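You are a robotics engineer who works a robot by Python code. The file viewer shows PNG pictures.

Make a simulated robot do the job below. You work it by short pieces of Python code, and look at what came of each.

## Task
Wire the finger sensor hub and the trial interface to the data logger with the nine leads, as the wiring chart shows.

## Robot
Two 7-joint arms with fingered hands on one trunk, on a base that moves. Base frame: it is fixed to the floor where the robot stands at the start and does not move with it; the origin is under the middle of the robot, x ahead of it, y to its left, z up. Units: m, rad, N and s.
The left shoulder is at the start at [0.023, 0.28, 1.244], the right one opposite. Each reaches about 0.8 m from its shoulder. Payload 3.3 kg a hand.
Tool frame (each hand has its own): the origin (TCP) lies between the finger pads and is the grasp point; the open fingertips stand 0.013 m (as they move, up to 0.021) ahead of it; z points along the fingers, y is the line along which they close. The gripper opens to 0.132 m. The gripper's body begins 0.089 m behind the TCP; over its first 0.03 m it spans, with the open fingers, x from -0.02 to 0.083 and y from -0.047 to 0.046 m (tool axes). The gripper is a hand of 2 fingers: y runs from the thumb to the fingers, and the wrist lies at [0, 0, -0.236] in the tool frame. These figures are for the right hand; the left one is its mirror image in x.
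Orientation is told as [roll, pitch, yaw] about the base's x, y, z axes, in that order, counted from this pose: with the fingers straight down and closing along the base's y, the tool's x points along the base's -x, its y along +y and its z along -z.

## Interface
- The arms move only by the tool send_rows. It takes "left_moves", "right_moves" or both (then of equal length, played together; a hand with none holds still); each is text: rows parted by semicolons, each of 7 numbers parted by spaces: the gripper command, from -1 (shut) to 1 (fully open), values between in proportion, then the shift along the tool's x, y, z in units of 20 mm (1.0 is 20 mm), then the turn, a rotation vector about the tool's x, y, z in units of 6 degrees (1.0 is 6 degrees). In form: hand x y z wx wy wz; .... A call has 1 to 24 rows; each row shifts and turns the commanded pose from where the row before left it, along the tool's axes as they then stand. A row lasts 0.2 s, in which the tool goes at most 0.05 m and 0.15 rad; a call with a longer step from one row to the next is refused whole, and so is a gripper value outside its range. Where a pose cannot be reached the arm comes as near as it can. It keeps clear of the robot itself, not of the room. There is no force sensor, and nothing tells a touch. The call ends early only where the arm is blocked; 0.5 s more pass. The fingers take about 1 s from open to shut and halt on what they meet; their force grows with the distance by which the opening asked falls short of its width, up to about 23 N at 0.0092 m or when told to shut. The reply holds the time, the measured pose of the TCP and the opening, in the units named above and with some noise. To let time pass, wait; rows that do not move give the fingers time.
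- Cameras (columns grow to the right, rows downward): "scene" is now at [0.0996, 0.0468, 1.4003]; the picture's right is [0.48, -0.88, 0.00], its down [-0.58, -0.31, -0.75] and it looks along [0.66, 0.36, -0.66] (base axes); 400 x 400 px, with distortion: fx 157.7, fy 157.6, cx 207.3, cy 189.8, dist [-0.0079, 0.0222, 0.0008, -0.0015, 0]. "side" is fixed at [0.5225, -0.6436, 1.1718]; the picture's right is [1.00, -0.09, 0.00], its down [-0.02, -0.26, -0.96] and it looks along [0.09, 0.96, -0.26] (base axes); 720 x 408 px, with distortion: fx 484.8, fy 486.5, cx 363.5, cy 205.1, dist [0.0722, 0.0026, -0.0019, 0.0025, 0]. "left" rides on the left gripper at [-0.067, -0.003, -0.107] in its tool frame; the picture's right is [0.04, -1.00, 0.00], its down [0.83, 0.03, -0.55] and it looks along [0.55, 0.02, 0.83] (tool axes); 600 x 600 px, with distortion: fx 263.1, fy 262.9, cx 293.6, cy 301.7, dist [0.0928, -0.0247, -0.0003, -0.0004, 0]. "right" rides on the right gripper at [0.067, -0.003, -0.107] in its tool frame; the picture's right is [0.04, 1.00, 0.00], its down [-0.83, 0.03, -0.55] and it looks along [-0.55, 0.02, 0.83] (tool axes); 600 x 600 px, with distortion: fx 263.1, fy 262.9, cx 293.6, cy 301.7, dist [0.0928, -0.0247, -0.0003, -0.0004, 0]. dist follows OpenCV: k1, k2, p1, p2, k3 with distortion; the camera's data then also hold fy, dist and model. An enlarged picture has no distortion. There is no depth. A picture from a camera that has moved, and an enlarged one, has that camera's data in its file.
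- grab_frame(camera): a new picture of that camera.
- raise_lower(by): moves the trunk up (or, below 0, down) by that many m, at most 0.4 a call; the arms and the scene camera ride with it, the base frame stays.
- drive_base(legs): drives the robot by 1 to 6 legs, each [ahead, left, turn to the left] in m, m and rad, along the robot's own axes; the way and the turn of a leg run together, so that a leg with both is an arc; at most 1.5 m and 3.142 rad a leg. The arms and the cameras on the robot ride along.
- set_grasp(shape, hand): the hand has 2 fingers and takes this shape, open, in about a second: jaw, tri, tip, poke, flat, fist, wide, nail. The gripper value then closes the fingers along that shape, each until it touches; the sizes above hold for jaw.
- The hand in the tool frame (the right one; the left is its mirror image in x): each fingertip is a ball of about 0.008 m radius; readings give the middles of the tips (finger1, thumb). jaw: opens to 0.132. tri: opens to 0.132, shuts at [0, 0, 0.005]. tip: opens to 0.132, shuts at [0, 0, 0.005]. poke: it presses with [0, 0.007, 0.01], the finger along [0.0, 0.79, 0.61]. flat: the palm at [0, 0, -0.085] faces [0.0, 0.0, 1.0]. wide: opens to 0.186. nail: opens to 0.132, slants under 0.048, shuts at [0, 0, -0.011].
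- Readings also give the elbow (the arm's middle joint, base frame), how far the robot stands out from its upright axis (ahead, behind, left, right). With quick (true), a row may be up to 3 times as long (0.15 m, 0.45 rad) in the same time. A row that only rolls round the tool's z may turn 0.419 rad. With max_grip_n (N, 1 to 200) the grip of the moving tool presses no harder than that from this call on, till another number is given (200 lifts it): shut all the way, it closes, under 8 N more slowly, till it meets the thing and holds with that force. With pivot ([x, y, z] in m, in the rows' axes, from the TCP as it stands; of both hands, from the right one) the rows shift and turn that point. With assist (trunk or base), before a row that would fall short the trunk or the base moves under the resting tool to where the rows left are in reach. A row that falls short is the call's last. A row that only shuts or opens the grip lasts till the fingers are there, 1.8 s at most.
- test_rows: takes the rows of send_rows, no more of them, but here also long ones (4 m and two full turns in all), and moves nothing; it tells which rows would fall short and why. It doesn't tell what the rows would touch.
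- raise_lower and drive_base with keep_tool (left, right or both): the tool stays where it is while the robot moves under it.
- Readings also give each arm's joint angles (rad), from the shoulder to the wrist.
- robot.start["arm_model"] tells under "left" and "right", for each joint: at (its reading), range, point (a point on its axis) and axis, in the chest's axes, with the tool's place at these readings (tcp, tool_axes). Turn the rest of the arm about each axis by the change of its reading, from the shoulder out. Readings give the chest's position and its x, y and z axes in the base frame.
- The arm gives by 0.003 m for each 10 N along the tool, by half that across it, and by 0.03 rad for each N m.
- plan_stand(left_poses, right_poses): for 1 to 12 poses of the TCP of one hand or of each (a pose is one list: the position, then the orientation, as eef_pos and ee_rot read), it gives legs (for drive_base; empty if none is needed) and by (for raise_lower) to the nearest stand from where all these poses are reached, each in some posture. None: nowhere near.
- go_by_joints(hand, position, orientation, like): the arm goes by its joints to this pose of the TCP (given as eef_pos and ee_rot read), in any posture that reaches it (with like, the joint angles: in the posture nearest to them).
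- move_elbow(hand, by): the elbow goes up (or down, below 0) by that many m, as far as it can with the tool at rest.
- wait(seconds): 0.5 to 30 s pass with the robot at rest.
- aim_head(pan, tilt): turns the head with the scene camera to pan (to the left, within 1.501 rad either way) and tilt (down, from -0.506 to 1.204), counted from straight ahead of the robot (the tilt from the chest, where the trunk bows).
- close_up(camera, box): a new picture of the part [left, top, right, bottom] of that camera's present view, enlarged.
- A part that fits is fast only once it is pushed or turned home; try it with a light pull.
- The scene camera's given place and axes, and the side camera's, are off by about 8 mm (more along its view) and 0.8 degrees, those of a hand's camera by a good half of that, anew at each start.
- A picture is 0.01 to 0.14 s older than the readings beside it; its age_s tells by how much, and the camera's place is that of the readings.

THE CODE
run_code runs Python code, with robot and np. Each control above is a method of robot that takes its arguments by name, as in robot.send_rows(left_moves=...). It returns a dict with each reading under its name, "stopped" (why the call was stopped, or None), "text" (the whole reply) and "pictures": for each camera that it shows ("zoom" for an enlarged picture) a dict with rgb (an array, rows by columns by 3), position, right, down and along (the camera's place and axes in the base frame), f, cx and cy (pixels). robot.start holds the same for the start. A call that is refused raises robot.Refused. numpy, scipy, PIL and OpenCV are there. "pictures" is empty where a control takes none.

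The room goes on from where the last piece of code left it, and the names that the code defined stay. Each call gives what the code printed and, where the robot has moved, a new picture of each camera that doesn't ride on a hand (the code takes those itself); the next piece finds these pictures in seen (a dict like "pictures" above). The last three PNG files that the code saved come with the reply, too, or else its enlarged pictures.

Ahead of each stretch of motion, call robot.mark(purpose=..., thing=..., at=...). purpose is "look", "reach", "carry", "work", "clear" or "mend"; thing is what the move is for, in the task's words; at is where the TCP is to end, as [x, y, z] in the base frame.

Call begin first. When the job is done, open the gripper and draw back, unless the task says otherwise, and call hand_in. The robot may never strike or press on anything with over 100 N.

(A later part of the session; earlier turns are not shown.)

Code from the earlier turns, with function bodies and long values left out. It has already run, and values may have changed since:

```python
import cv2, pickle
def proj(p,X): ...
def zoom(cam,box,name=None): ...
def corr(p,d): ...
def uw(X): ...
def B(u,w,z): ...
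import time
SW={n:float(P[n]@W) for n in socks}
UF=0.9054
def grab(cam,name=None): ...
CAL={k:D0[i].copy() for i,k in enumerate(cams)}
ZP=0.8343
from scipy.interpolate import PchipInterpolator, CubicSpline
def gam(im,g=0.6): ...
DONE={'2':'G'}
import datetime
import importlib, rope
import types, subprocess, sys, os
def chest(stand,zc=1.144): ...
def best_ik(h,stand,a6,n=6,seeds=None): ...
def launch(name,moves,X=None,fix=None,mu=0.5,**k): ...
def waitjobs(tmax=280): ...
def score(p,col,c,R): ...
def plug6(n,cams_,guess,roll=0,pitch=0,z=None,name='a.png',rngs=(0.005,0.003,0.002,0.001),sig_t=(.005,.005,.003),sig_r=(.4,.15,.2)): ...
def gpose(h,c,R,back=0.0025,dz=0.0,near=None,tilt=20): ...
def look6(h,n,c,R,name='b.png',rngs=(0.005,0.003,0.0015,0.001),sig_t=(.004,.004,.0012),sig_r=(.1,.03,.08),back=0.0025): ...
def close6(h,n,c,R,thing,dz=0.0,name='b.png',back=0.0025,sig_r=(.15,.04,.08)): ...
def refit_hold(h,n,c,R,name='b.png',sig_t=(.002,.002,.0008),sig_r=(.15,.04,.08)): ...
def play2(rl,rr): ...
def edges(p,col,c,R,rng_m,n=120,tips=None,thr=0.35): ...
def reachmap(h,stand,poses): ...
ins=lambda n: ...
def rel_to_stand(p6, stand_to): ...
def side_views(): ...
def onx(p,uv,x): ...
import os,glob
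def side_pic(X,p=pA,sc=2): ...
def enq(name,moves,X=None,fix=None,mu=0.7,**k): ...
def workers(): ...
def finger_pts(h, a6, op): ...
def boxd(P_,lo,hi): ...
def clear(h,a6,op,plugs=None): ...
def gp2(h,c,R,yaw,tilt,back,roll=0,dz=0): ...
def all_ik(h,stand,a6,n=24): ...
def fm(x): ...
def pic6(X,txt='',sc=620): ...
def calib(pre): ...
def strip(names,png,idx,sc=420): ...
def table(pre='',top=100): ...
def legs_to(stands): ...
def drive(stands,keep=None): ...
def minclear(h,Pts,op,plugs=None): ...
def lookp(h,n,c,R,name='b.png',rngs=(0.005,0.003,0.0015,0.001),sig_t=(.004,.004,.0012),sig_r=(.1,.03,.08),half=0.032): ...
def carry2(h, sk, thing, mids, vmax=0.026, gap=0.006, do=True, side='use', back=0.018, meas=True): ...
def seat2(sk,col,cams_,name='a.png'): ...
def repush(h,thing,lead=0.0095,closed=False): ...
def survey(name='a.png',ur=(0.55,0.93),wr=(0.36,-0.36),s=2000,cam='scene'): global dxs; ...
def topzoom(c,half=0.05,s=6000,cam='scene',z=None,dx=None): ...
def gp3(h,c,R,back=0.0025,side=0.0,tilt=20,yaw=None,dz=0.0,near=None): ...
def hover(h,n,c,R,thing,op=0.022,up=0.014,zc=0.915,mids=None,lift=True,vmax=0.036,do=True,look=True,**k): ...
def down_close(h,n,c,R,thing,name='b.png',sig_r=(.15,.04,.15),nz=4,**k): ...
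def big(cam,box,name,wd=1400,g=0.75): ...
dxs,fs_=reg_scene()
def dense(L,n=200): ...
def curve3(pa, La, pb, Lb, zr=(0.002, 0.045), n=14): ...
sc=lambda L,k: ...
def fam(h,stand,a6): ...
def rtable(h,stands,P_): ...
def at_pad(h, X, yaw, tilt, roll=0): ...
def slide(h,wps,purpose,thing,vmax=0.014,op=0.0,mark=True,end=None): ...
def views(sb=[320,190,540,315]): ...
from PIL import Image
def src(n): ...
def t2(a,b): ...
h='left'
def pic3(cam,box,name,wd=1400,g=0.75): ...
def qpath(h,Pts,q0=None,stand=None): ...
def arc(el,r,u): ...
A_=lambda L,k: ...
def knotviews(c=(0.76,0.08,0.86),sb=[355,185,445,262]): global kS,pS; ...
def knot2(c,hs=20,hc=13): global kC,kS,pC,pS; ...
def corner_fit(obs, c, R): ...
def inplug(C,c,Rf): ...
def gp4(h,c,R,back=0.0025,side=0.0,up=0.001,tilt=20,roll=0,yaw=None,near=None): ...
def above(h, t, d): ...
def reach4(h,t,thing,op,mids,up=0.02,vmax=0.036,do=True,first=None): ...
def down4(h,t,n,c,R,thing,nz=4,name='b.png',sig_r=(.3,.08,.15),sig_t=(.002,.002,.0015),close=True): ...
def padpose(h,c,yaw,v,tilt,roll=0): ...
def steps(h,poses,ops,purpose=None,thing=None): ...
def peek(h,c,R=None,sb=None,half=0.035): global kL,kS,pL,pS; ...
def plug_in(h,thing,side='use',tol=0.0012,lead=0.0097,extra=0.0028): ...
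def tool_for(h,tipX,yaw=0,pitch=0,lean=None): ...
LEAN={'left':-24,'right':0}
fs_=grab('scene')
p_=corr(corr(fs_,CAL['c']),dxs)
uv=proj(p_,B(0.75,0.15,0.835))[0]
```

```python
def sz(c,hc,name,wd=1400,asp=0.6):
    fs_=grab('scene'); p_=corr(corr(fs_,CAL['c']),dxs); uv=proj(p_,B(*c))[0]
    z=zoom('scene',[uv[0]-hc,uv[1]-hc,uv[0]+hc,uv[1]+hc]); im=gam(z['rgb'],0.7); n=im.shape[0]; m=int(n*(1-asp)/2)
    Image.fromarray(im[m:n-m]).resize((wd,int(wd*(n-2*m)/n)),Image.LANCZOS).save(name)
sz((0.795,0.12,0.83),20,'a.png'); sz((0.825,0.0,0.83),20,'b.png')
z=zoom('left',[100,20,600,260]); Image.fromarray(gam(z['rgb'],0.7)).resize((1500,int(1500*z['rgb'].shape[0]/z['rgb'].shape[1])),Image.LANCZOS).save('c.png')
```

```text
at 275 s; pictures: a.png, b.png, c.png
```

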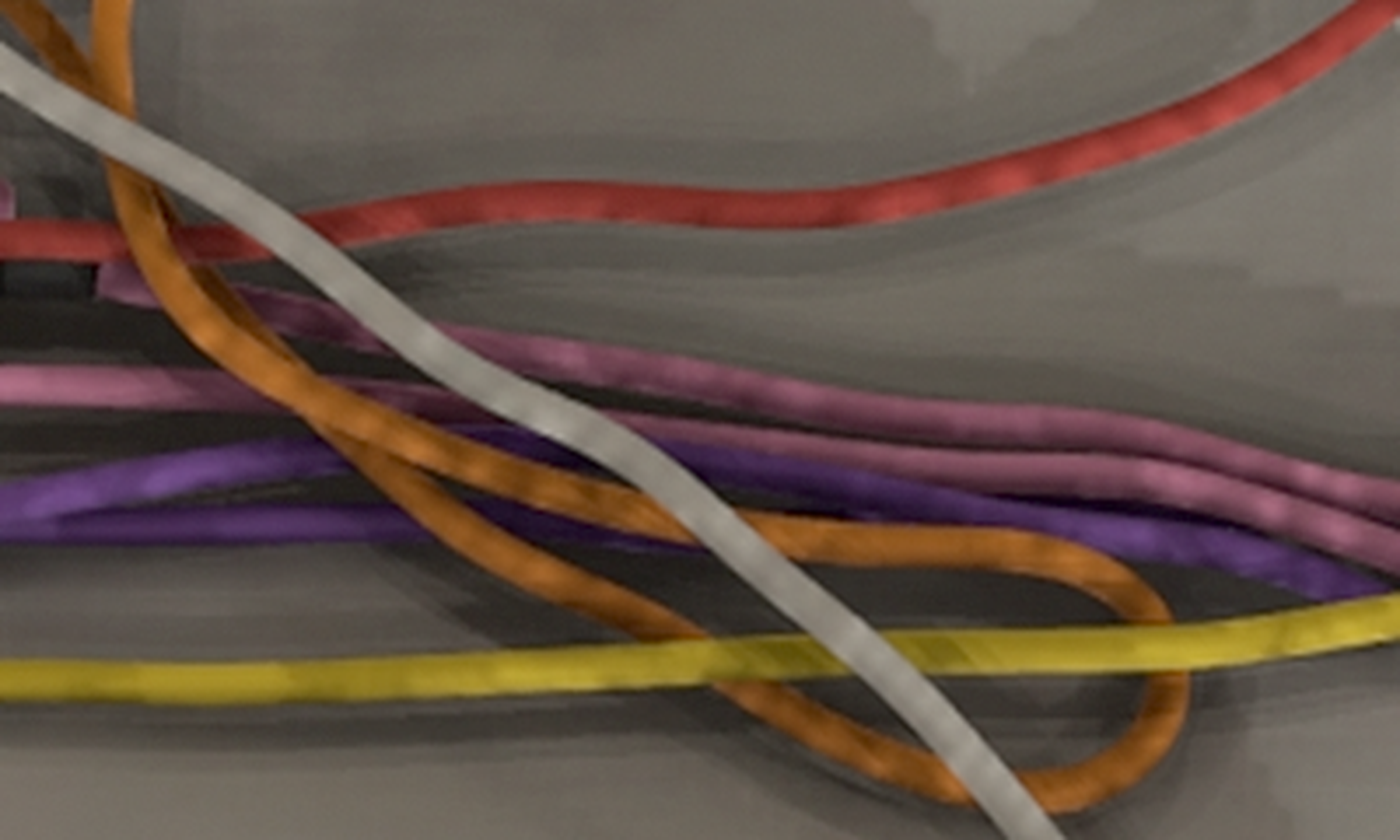

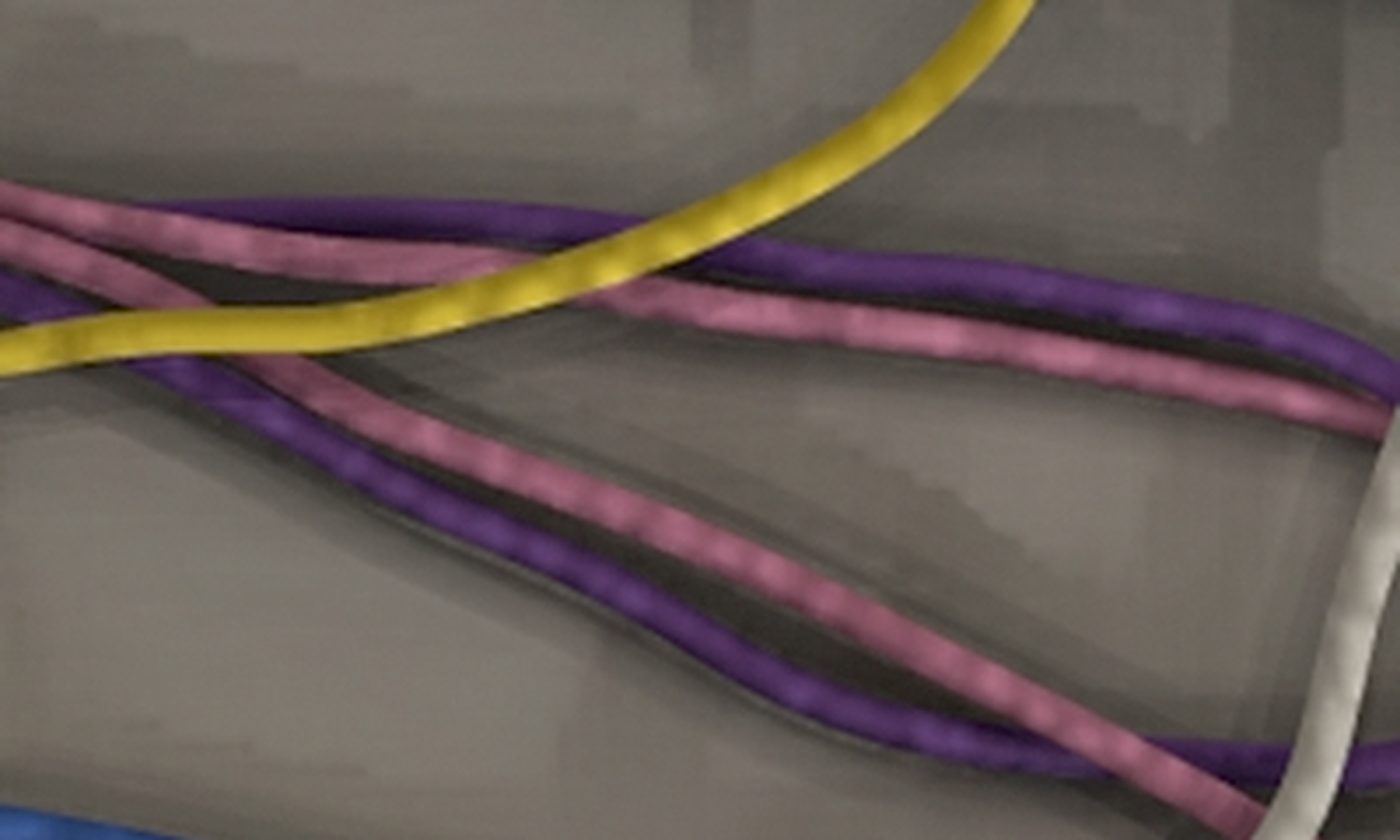

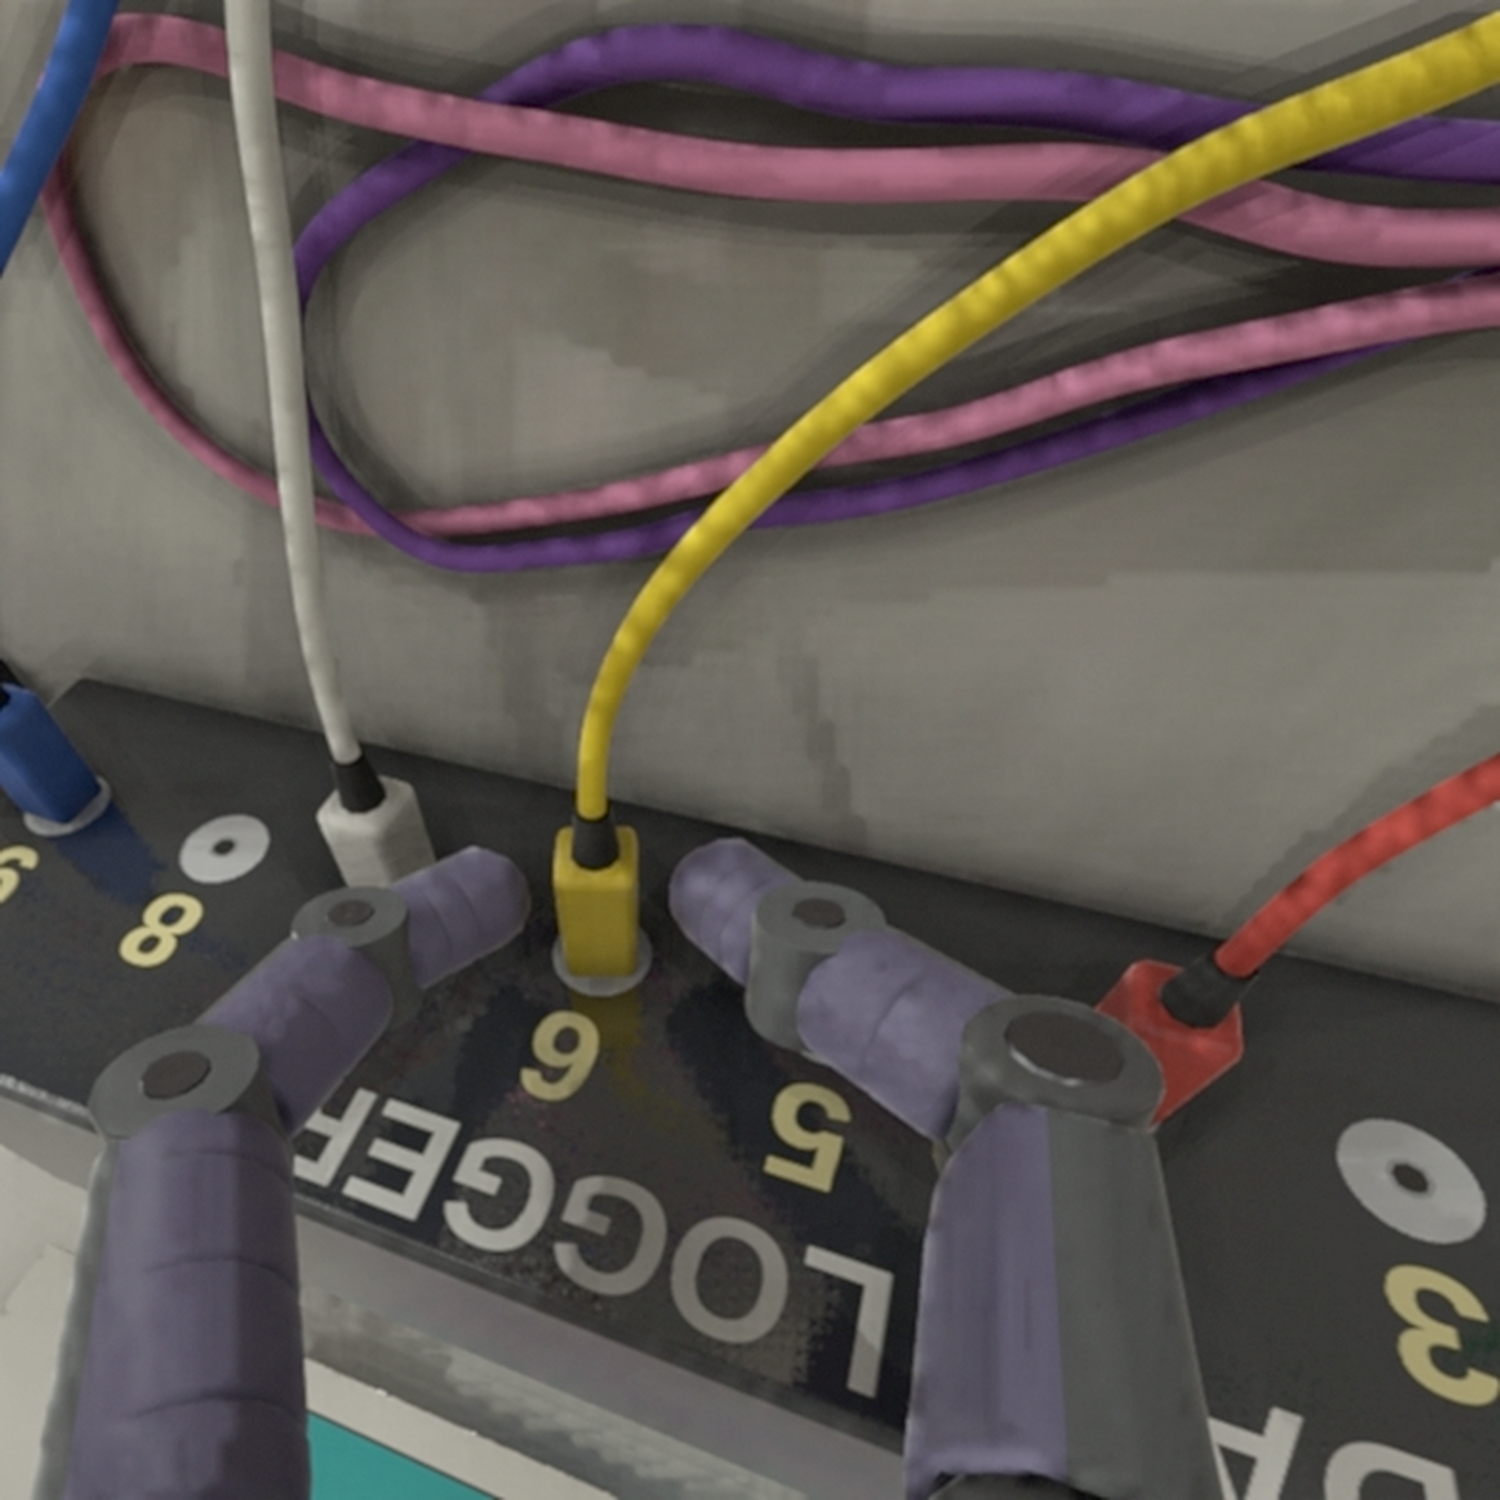

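```python
print(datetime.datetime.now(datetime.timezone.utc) if hasattr(datetime,'datetime') else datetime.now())
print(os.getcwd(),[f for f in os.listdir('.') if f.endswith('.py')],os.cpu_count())
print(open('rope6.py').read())
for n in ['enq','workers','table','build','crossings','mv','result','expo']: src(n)
```

```text
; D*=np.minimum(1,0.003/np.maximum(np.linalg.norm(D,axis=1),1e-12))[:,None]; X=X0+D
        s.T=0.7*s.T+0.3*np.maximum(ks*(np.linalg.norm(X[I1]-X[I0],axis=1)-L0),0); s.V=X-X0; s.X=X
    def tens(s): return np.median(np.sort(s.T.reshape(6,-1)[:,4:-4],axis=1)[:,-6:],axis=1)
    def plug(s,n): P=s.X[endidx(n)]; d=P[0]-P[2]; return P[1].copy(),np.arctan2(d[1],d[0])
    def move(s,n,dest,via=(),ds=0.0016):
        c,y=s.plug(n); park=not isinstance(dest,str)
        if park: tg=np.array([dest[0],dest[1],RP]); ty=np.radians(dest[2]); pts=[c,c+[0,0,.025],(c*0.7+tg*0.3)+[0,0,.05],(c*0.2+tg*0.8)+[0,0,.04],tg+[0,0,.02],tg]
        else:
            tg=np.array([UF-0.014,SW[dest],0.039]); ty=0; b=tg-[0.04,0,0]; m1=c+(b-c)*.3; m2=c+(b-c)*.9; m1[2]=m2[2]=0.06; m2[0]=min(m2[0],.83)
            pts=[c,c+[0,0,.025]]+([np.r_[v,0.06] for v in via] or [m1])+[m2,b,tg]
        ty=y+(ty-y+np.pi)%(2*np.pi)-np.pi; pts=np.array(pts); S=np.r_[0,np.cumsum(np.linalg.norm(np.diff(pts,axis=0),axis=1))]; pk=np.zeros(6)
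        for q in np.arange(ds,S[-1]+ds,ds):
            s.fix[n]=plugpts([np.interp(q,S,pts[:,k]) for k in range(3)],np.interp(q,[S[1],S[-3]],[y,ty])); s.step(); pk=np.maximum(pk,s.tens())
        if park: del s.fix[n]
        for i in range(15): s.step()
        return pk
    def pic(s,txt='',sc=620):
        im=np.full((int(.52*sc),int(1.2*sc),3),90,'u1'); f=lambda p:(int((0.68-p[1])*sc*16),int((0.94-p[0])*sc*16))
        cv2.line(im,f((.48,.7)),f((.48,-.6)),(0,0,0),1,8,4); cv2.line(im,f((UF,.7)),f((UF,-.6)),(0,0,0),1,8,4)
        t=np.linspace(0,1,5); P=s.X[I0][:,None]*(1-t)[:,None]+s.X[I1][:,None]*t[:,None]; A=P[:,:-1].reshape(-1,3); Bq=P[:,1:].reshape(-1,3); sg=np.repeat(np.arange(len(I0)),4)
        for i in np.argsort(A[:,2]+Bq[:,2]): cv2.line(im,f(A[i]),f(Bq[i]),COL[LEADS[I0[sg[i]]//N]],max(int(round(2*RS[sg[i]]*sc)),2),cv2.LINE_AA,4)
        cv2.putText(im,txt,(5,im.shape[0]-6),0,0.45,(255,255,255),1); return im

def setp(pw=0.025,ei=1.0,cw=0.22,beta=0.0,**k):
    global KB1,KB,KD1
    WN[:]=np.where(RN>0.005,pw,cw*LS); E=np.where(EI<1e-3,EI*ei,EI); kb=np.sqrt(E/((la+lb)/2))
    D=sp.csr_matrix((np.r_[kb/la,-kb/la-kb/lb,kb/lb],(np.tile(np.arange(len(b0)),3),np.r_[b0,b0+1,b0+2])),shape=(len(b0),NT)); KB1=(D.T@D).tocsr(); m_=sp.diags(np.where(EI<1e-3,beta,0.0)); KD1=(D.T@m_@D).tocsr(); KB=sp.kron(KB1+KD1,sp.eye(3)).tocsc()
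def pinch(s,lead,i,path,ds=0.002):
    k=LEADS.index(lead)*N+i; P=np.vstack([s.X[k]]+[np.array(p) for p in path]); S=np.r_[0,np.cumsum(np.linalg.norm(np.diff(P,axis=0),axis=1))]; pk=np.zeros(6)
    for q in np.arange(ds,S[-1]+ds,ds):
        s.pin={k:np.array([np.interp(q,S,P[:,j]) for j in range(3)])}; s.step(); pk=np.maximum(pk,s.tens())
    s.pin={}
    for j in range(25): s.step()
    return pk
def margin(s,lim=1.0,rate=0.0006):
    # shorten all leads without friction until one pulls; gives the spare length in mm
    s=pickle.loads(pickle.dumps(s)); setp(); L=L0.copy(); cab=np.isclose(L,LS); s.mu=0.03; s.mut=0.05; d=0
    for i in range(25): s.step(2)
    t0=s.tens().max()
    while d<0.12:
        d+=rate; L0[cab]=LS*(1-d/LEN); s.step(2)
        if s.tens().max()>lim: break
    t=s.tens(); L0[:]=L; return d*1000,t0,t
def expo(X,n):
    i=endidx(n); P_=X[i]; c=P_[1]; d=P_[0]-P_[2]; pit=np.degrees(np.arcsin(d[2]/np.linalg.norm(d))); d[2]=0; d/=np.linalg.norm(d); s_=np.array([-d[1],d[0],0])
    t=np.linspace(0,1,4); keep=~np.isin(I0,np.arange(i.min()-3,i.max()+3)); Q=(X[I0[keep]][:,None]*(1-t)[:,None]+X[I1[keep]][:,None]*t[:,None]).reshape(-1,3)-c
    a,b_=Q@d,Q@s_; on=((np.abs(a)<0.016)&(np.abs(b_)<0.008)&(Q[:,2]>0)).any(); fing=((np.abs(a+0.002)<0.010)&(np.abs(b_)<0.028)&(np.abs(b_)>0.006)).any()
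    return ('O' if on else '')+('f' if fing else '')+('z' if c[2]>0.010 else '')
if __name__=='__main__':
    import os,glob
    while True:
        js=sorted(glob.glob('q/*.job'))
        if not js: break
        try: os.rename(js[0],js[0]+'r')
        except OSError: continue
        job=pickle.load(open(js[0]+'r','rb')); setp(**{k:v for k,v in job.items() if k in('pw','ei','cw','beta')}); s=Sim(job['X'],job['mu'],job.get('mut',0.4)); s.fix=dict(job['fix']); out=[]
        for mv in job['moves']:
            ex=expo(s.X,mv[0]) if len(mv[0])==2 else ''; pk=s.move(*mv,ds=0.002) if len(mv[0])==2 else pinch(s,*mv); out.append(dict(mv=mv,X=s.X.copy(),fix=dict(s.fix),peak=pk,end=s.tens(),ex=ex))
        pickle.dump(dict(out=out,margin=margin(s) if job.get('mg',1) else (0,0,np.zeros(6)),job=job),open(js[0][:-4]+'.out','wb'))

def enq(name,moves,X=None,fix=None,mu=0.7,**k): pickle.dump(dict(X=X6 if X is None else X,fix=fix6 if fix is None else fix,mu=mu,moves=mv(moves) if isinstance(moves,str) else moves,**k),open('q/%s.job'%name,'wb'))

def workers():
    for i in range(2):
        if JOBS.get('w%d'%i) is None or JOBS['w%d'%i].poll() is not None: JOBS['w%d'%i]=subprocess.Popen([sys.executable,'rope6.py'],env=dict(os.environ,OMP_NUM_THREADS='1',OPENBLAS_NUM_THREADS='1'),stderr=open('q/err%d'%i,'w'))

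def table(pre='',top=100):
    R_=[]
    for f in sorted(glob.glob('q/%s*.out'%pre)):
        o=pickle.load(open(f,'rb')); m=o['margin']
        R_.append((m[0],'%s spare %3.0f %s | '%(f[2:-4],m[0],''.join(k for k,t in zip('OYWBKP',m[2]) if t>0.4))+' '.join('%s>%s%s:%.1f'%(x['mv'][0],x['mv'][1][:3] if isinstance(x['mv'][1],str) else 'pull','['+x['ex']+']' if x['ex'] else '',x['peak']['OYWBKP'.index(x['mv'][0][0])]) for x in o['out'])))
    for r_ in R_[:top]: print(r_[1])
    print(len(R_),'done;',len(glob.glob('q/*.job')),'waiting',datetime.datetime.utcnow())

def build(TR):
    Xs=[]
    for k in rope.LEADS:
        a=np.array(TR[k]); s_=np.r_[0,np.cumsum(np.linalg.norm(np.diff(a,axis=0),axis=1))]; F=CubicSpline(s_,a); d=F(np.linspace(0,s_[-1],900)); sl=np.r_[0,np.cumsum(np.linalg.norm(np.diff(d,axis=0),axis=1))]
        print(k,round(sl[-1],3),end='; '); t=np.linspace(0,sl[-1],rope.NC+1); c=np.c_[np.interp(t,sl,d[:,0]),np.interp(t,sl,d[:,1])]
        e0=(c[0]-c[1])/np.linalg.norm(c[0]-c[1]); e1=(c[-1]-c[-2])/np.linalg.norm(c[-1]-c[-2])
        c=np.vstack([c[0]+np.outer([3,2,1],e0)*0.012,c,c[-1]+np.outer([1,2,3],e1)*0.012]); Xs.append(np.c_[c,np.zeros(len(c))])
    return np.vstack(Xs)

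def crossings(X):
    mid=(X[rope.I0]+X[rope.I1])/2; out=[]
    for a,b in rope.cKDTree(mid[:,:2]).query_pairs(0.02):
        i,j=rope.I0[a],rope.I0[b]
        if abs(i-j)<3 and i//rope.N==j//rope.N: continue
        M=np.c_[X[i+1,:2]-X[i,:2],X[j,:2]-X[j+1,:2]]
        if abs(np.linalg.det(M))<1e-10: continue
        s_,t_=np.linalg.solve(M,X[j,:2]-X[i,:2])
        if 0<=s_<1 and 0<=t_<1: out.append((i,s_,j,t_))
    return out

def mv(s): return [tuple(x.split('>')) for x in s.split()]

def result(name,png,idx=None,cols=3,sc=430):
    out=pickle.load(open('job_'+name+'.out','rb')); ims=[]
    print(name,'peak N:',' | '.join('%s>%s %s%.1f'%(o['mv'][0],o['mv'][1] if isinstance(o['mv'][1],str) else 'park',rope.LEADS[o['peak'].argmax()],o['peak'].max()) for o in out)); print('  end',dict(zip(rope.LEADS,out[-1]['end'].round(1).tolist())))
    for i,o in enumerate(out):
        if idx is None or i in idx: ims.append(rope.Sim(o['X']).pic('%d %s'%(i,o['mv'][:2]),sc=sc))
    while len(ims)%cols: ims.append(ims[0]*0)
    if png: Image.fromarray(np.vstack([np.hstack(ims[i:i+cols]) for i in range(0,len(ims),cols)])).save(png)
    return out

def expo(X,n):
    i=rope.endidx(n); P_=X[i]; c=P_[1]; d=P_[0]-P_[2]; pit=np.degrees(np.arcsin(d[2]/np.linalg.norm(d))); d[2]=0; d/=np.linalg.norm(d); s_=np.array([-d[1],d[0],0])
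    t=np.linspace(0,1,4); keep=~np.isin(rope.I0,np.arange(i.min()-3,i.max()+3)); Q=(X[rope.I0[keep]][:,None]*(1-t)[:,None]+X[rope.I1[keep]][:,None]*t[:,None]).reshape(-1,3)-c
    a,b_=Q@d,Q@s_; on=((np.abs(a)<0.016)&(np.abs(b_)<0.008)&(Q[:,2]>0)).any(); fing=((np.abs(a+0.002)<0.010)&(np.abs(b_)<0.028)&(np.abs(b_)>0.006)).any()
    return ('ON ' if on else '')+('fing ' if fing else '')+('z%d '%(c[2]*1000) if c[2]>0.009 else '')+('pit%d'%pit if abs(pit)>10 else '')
at 275 s; pictures: none, as the robot has not moved
```

```python
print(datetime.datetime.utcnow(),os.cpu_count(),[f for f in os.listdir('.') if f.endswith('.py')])
t_=open('rope6.py').read(); print(t_[:t_.index('    def tens(s)')])
import shutil as sh_; print(sh_.which('gcc'),sh_.which('cc'),sh_.which('clang'))
for m_ in ['numba','mujoco','torch','jax','cython']:
    print(m_,importlib.util.find_spec(m_) is not None)
```

```text
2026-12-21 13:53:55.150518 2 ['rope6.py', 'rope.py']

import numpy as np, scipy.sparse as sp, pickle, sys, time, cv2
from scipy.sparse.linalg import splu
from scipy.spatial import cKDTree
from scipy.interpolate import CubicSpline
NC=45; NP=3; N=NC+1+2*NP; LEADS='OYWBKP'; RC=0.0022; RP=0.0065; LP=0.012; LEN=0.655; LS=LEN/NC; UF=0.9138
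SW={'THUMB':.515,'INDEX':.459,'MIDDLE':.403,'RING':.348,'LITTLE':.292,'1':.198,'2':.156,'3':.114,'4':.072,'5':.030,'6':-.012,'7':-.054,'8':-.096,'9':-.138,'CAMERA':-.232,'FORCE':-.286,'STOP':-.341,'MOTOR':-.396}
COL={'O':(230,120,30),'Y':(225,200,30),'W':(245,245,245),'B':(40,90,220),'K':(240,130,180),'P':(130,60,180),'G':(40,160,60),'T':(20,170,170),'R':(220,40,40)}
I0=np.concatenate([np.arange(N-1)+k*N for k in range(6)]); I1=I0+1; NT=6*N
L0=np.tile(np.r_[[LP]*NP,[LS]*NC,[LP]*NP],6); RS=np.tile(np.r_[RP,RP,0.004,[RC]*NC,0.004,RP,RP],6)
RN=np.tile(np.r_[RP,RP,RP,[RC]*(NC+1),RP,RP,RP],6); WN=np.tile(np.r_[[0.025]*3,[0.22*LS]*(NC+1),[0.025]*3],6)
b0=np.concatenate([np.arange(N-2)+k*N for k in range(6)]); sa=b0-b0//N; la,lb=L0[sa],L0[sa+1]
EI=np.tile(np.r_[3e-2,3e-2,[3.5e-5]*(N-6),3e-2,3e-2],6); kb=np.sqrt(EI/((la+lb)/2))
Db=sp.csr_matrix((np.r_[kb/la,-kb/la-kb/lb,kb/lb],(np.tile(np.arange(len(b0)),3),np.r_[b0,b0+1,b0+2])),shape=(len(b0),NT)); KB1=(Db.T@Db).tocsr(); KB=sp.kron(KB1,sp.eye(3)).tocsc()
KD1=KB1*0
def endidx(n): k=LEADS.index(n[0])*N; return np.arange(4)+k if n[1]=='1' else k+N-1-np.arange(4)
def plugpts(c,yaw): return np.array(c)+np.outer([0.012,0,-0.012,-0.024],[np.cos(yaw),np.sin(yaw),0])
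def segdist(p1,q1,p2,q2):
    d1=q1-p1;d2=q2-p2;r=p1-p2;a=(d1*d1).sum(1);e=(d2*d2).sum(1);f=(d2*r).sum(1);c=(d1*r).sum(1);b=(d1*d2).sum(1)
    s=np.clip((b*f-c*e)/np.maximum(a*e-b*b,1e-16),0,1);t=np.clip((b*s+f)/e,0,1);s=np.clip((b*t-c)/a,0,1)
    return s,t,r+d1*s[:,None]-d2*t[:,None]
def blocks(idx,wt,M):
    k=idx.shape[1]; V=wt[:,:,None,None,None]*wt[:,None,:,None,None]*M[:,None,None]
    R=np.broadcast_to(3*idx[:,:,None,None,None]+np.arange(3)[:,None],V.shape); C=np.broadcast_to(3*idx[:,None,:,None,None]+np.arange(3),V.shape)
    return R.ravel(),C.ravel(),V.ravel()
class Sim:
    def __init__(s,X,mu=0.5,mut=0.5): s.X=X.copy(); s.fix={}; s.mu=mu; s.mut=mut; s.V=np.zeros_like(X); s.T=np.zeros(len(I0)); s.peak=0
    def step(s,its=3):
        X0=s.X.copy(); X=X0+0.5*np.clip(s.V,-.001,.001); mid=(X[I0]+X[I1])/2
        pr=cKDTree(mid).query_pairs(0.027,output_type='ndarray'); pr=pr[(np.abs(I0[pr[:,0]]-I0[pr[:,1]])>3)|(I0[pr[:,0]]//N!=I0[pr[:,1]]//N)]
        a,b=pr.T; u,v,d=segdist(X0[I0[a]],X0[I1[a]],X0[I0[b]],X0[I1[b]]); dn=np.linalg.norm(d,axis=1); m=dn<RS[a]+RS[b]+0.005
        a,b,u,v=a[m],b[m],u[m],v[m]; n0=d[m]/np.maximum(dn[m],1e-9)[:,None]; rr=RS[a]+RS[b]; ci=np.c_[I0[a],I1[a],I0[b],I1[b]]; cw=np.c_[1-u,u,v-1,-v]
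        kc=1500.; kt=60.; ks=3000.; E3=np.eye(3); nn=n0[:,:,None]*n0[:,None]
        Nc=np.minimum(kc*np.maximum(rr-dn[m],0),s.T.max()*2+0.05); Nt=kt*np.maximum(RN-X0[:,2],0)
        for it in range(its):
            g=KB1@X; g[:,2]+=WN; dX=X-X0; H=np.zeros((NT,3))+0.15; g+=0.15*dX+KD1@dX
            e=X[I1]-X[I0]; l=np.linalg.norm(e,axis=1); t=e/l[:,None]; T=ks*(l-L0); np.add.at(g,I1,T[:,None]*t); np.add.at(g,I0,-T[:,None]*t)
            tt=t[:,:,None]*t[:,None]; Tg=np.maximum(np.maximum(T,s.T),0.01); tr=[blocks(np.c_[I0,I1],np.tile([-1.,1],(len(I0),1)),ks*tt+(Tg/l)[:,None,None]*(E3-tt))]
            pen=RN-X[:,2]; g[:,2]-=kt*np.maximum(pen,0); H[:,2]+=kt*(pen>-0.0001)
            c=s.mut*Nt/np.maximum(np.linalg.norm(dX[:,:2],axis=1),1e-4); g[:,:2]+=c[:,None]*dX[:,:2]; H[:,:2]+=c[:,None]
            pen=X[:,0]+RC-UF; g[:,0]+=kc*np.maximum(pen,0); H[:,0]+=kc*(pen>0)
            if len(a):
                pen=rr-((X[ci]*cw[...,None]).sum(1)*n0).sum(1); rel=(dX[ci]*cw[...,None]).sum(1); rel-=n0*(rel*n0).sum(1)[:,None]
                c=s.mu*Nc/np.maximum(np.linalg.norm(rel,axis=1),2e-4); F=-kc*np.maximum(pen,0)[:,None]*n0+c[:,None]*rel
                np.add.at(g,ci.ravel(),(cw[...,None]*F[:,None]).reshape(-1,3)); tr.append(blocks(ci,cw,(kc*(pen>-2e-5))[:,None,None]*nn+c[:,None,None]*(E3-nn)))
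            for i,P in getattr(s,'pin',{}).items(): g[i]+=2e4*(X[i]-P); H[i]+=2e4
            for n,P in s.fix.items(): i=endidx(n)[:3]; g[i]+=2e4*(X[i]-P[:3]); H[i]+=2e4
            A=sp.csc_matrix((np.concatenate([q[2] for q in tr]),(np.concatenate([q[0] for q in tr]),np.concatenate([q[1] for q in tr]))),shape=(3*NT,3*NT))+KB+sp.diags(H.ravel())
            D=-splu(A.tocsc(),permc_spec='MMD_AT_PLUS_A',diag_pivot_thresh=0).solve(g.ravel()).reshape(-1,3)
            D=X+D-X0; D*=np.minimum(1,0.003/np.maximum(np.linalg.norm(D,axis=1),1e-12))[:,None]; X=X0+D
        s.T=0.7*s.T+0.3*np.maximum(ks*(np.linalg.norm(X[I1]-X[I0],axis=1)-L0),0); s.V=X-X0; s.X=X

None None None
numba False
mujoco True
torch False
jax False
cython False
at 275 s; pictures: none, as the robot has not moved
```

```python
import rope6 as rg
cam_=uw(grab('scene')['position']); print(cam_)
def poly(px_,hs):
    a=np.array(px_,float); P=np.c_[0.93-a[:,1]/1900,0.54-a[:,0]/1900]; z=np.array(hs,float)/1000
    P=cam_[:2]+(P-cam_[:2])*(1-(z-0.0065)/(cam_[2]-ZP))[:,None]; return np.c_[P,z]
TRn={'O':poly([(626,40),(628,110),(635,180),(655,235),(690,275),(740,285),(800,270),(860,250),(888,268),(875,300),(835,307),(760,295),(700,270),(650,230),(600,210),(500,170),(420,150),(300,145),(200,122),(120,90),(95,40)],[39,34,24,19,19,17,15,10,8,6,4,12,12,10,10,30,32,33,38,39,39]),
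'Y':poly([(205,40),(215,150),(232,270),(260,360),(300,378),(400,403),(500,455),(550,476),(610,450),(680,375),(780,325),(880,268),(960,200),(1030,125),(1057,40)],[39,24,14,10,10,6,6,4,2.5,3,10,18,24,34,39]),
'W':poly([(433,40),(450,110),(500,175),(600,228),(700,255),(800,272),(870,305),(910,350),(905,405),(870,427),(842,400),(850,362),(878,357),(893,385),(925,410),(1000,385),(1070,325),(1120,250),(1138,150),(1143,40)],[39,32,22,26,28,28,27,24,20,16,15,15,14,5,2.5,2.5,8,16,30,39]),
'B':poly([(1315,40),(1290,120),(1220,195),(1150,270),(1050,305),(950,335),(895,347),(868,366),(900,390),(960,395),(1050,355),(1150,288),(1250,230),(1350,180),(1450,110),(1505,40)],[39,32,18,4,2.5,4,6,12,13,9,11,11,14,20,32,39]),
'K':poly([(652,321),(720,290),(800,258),(880,225),(920,218),(1020,225),(1120,238),(1185,248),(1220,220),(1215,165),(1165,138),(1080,150),(980,180),(900,210),(800,245),(720,265),(667,279)],[6.5,3,4,7.5,7,7,7.5,4,2.3,2.3,2.3,2.3,4,7.5,4,3,6.5]),
'P':poly([(622,393),(680,332),(740,297),(820,262),(900,237),(980,240),(1060,246),(1130,230),(1160,190),(1150,145),(1110,130),(1030,153),(940,193),(880,228),(800,270),(720,317),(660,350),(612,374)],[6.5,7.5,6,7.5,6,2.3,2.3,2.3,5,7.5,6,2.3,2.3,2.3,2.3,2.3,2.5,6.5])}
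def build3(TRn,ends):
    Xs=[]; fx={}
    for k in rg.LEADS:
        a=TRn[k]; s_=np.r_[0,np.cumsum(np.linalg.norm(np.diff(a,axis=0),axis=1))]; d=CubicSpline(s_,a)(np.linspace(0,s_[-1],900)); sl=np.r_[0,np.cumsum(np.linalg.norm(np.diff(d,axis=0),axis=1))]
        print(k,round(sl[-1],3),end='; '); t=np.linspace(0,sl[-1],rg.NC+1); c=np.c_[[np.interp(t,sl,d[:,j]) for j in range(3)]].T; c[:,2]=np.maximum(c[:,2],0.0022); E=[]
        for j,(p0,p1) in enumerate([(c[0],c[1]),(c[-1],c[-2])]):
            n=k+'12'[j]
            if n in ends: fx[n]=rg.plugpts([UF-0.014,SW[ends[n]],0.039],0); E.append(fx[n][:3])
            else: e=(p0-p1)*[1,1,0]; e/=np.linalg.norm(e); E.append(p0+np.outer([3,2,1],e)*0.012)
        Xs.append(np.vstack([E[0],c,E[1][::-1]]))
    return np.vstack(Xs),fx
X7,fix7=build3(TRn,dict(O1='1',O2='INDEX',Y1='MIDDLE',Y2='6',W1='LITTLE',W2='7',B1='9',B2='CAMERA'))
rg.setp(); s=rg.Sim(X7,0.7,0.4); s.fix=dict(fix7); t0=time.time()
for i in range(40): s.step()
print(time.time()-t0,s.tens()); X7=s.X.copy(); Image.fromarray(s.pic(sc=1300)).save('a.png')
for f in sorted(glob.glob('q/*.out'))[-3:]:
    print(f,{k:v for k,v in pickle.load(open(f,'rb'))['job'].items() if k not in('X','fix','moves')})
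```

```text
[0.4606 0.041  1.3005]
O 0.662; Y 0.655; W 0.664; B 0.658; K 0.658; P 0.662; 1.340038776397705 [0.0201 0.0077 0.0228 0.0236 0.0021 0.0061]
q/z2.out {'mu': 0.6, 'mut': 0.3, 'pw': 0.015, 'beta': 300}
q/z3.out {'mu': 0.6, 'mut': 0.3, 'pw': 0.015, 'beta': 300}
q/z4.out {'mu': 0.6, 'mut': 0.3, 'pw': 0.015, 'beta': 300}
at 275 s; pictures: a.png
```

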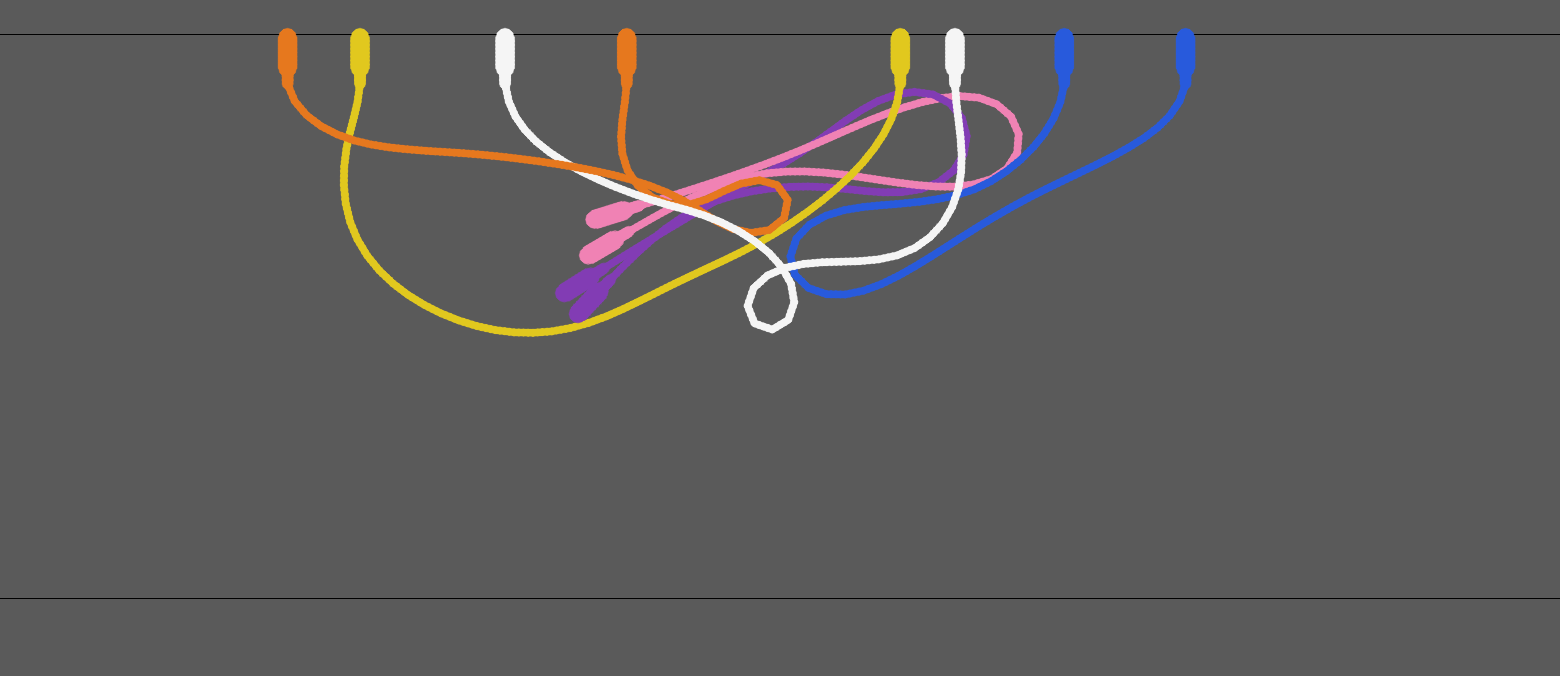

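```python
t_=open('rope6.py').read().replace("[np.r_[v,0.06] for v in via]","[np.r_[v,0.06][:3] for v in via]")
open('rope6.py','w').write(t_); importlib.reload(rg)
PRM=dict(pw=0.015,beta=300)
X7,fix7=build3(TRn,dict(O1='1',O2='INDEX',Y1='MIDDLE',Y2='6',W1='LITTLE',W2='7',B1='9',B2='CAMERA'))
rg.setp(**PRM); s=rg.Sim(X7,0.6,0.3); s.fix=dict(fix7)
for i in range(25): s.step()
X7=s.X.copy()
LOW=lambda w_:[(0.70,0.15,0.06),(0.70,w_+0.12,0.06)]
HIGH=lambda w_:[(0.72,0.22,0.20),(0.75,0.08,0.36),(0.78,w_+0.12,0.25)]
FRONT=lambda w_:[(0.60,0.20,0.05),(0.54,0.05,0.05),(0.62,w_+0.08,0.06)]
def seq(order,path):
    out=[]
    for x in order.split():
        n,d=x.split('>'); out.append((n,d,path(SW[d])) if d in('FORCE','STOP') else (n,d))
    return out
ORD={'a':'P1>FORCE P2>3 K1>STOP K2>8','b':'K1>STOP K2>8 P1>FORCE P2>3','c':'P1>3 P2>FORCE K1>STOP K2>8','d':'P1>FORCE K1>STOP K2>8 P2>3','e':'P1>3 K1>8 P2>FORCE K2>STOP','f':'P1>3 K1>STOP K2>8 P2>FORCE'}
for k,o in ORD.items():
    for pn,pf in [('L',LOW),('H',HIGH),('F',FRONT)]: enq('n%s%s'%(k,pn),seq(o,pf),X=X7,fix=fix7,mu=0.6,mut=0.3,**PRM)
workers(); time.sleep(100); table('n')
```

```text
Traceback (most recent call last):
  File "code226", line 2, in <module>
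    open('rope6.py','w').write(t_); importlib.reload(rg)
                                    ~~~~~~~~~~~~~~~~^^^^
ImportError: module rope6 not in sys.modules
at 275 s; pictures: none, as the robot has not moved
```

```python
rg=types.ModuleType('rope6'); exec(open('rope6.py').read(),rg.__dict__)
PRM=dict(pw=0.015,beta=300)
X7,fix7=build3(TRn,dict(O1='1',O2='INDEX',Y1='MIDDLE',Y2='6',W1='LITTLE',W2='7',B1='9',B2='CAMERA'))
rg.setp(**PRM); s=rg.Sim(X7,0.6,0.3); s.fix=dict(fix7)
for i in range(25): s.step()
X7=s.X.copy()
LOW=lambda w_:[(0.70,0.15,0.06),(0.70,w_+0.12,0.06)]
HIGH=lambda w_:[(0.72,0.22,0.20),(0.75,0.08,0.36),(0.78,w_+0.12,0.25)]
FRONT=lambda w_:[(0.60,0.20,0.05),(0.54,0.05,0.05),(0.62,w_+0.08,0.06)]
def seq(order,path):
    out=[]
    for x in order.split():
        n,d=x.split('>'); out.append((n,d,path(SW[d])) if d in('FORCE','STOP') else (n,d))
    return out
ORD={'a':'P1>FORCE P2>3 K1>STOP K2>8','b':'K1>STOP K2>8 P1>FORCE P2>3','c':'P1>3 P2>FORCE K1>STOP K2>8','d':'P1>FORCE K1>STOP K2>8 P2>3','e':'P1>3 K1>8 P2>FORCE K2>STOP','f':'P1>3 K1>STOP K2>8 P2>FORCE'}
for k,o in ORD.items():
    for pn,pf in [('L',LOW),('H',HIGH),('F',FRONT)]: enq('N%s%s'%(k,pn),seq(o,pf),X=X7,fix=fix7,mu=0.6,mut=0.3,**PRM)
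workers(); time.sleep(100); table('N'); print(open('q/err0').read()[-500:])
```

```text
O 0.662; Y 0.655; W 0.664; B 0.658; K 0.658; P 0.662; NaF spare 120  | P1>FOR[f]:0.6 P2>3[f]:0.3 K1>STO[f]:2.3 K2>8:0.5
NaH spare 120  | P1>FOR[f]:0.8 P2>3[f]:0.3 K1>STO[f]:1.7 K2>8:0.4
NaL spare 120  | P1>FOR[f]:4.5 P2>3[f]:3.0 K1>STO[f]:3.6 K2>8[f]:2.0
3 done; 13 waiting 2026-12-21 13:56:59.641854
at 275 s; pictures: none, as the robot has not moved
```

```python
time.sleep(400); table('N')
```

```text
NaF spare 120  | P1>FOR[f]:0.6 P2>3[f]:0.3 K1>STO[f]:2.3 K2>8:0.5
NaH spare 120  | P1>FOR[f]:0.8 P2>3[f]:0.3 K1>STO[f]:1.7 K2>8:0.4
NaL spare 120  | P1>FOR[f]:4.5 P2>3[f]:3.0 K1>STO[f]:3.6 K2>8[f]:2.0
NbF spare 120  | K1>STO[f]:0.9 K2>8[f]:0.7 P1>FOR[f]:0.2 P2>3[f]:0.3
NbH spare 120  | K1>STO[f]:0.5 K2>8:0.4 P1>FOR[f]:0.3 P2>3[f]:0.4
NbL spare 120  | K1>STO[f]:6.5 K2>8[Of]:4.8 P1>FOR[f]:0.3 P2>3[f]:0.2
NcF spare 120  | P1>3[f]:0.3 P2>FOR:2.0 K1>STO[f]:2.0 K2>8:0.8
NcH spare 120  | P1>3[f]:0.3 P2>FOR:1.6 K1>STO[f]:1.4 K2>8:0.5
NcL spare 120  | P1>3[f]:0.3 P2>FOR:4.1 K1>STO[f]:5.0 K2>8[f]:3.1
NdF spare 120  | P1>FOR[f]:0.6 K1>STO[f]:2.3 K2>8[f]:0.4 P2>3[f]:0.6
NdH spare 120  | P1>FOR[f]:0.8 K1>STO[f]:0.7 K2>8:0.5 P2>3[f]:0.2
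NdL spare 120  | P1>FOR[f]:4.5 K1>STO[f]:3.2 K2>8[f]:1.2 P2>3[f]:0.2
NeF spare 120  | P1>3[f]:0.3 K1>8[f]:3.7 P2>FOR:0.8 K2>STO:1.2
NeH spare 120  | P1>3[f]:0.3 K1>8[f]:3.7 P2>FOR:0.8 K2>STO:1.6
NeL spare 120  | P1>3[f]:0.3 K1>8[f]:3.7 P2>FOR:1.6 K2>STO:2.4
NfF spare 120  | P1>3[f]:0.3 K1>STO[f]:3.5 K2>8[f]:1.4 P2>FOR[fz]:0.6
NfH spare 120  | P1>3[f]:0.3 K1>STO[f]:2.1 K2>8[f]:0.6 P2>FOR[f]:0.6
NfL spare 120  | P1>3[f]:0.3 K1>STO[f]:7.6 K2>8[f]:5.9 P2>FOR[f]:0.5
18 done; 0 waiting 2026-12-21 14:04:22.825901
at 275 s; pictures: none, as the robot has not moved
```

```python
def film(names,png,sc=560):
    rows=[]
    for nm in names:
        o=pickle.load(open('q/%s.out'%nm,'rb')); rows.append([rg.Sim(x['X']).pic('%s %s %s'%(nm,x['mv'][:2],x['peak'].round(1)),sc=sc)[:int(0.38*sc),int(0.12*sc):int(1.1*sc)] for x in o['out']])
    n=max(len(r_) for r_ in rows); rows=[r_+[r_[0]*0]*(n-len(r_)) for r_ in rows]
    Image.fromarray(np.hstack([np.vstack(r_) for r_ in rows])).save(png)
film(['NbH','NdH','NaH'],'a.png'); film(['NbF','NdF','NaF'],'b.png')
```

```text
at 275 s; pictures: a.png, b.png
```

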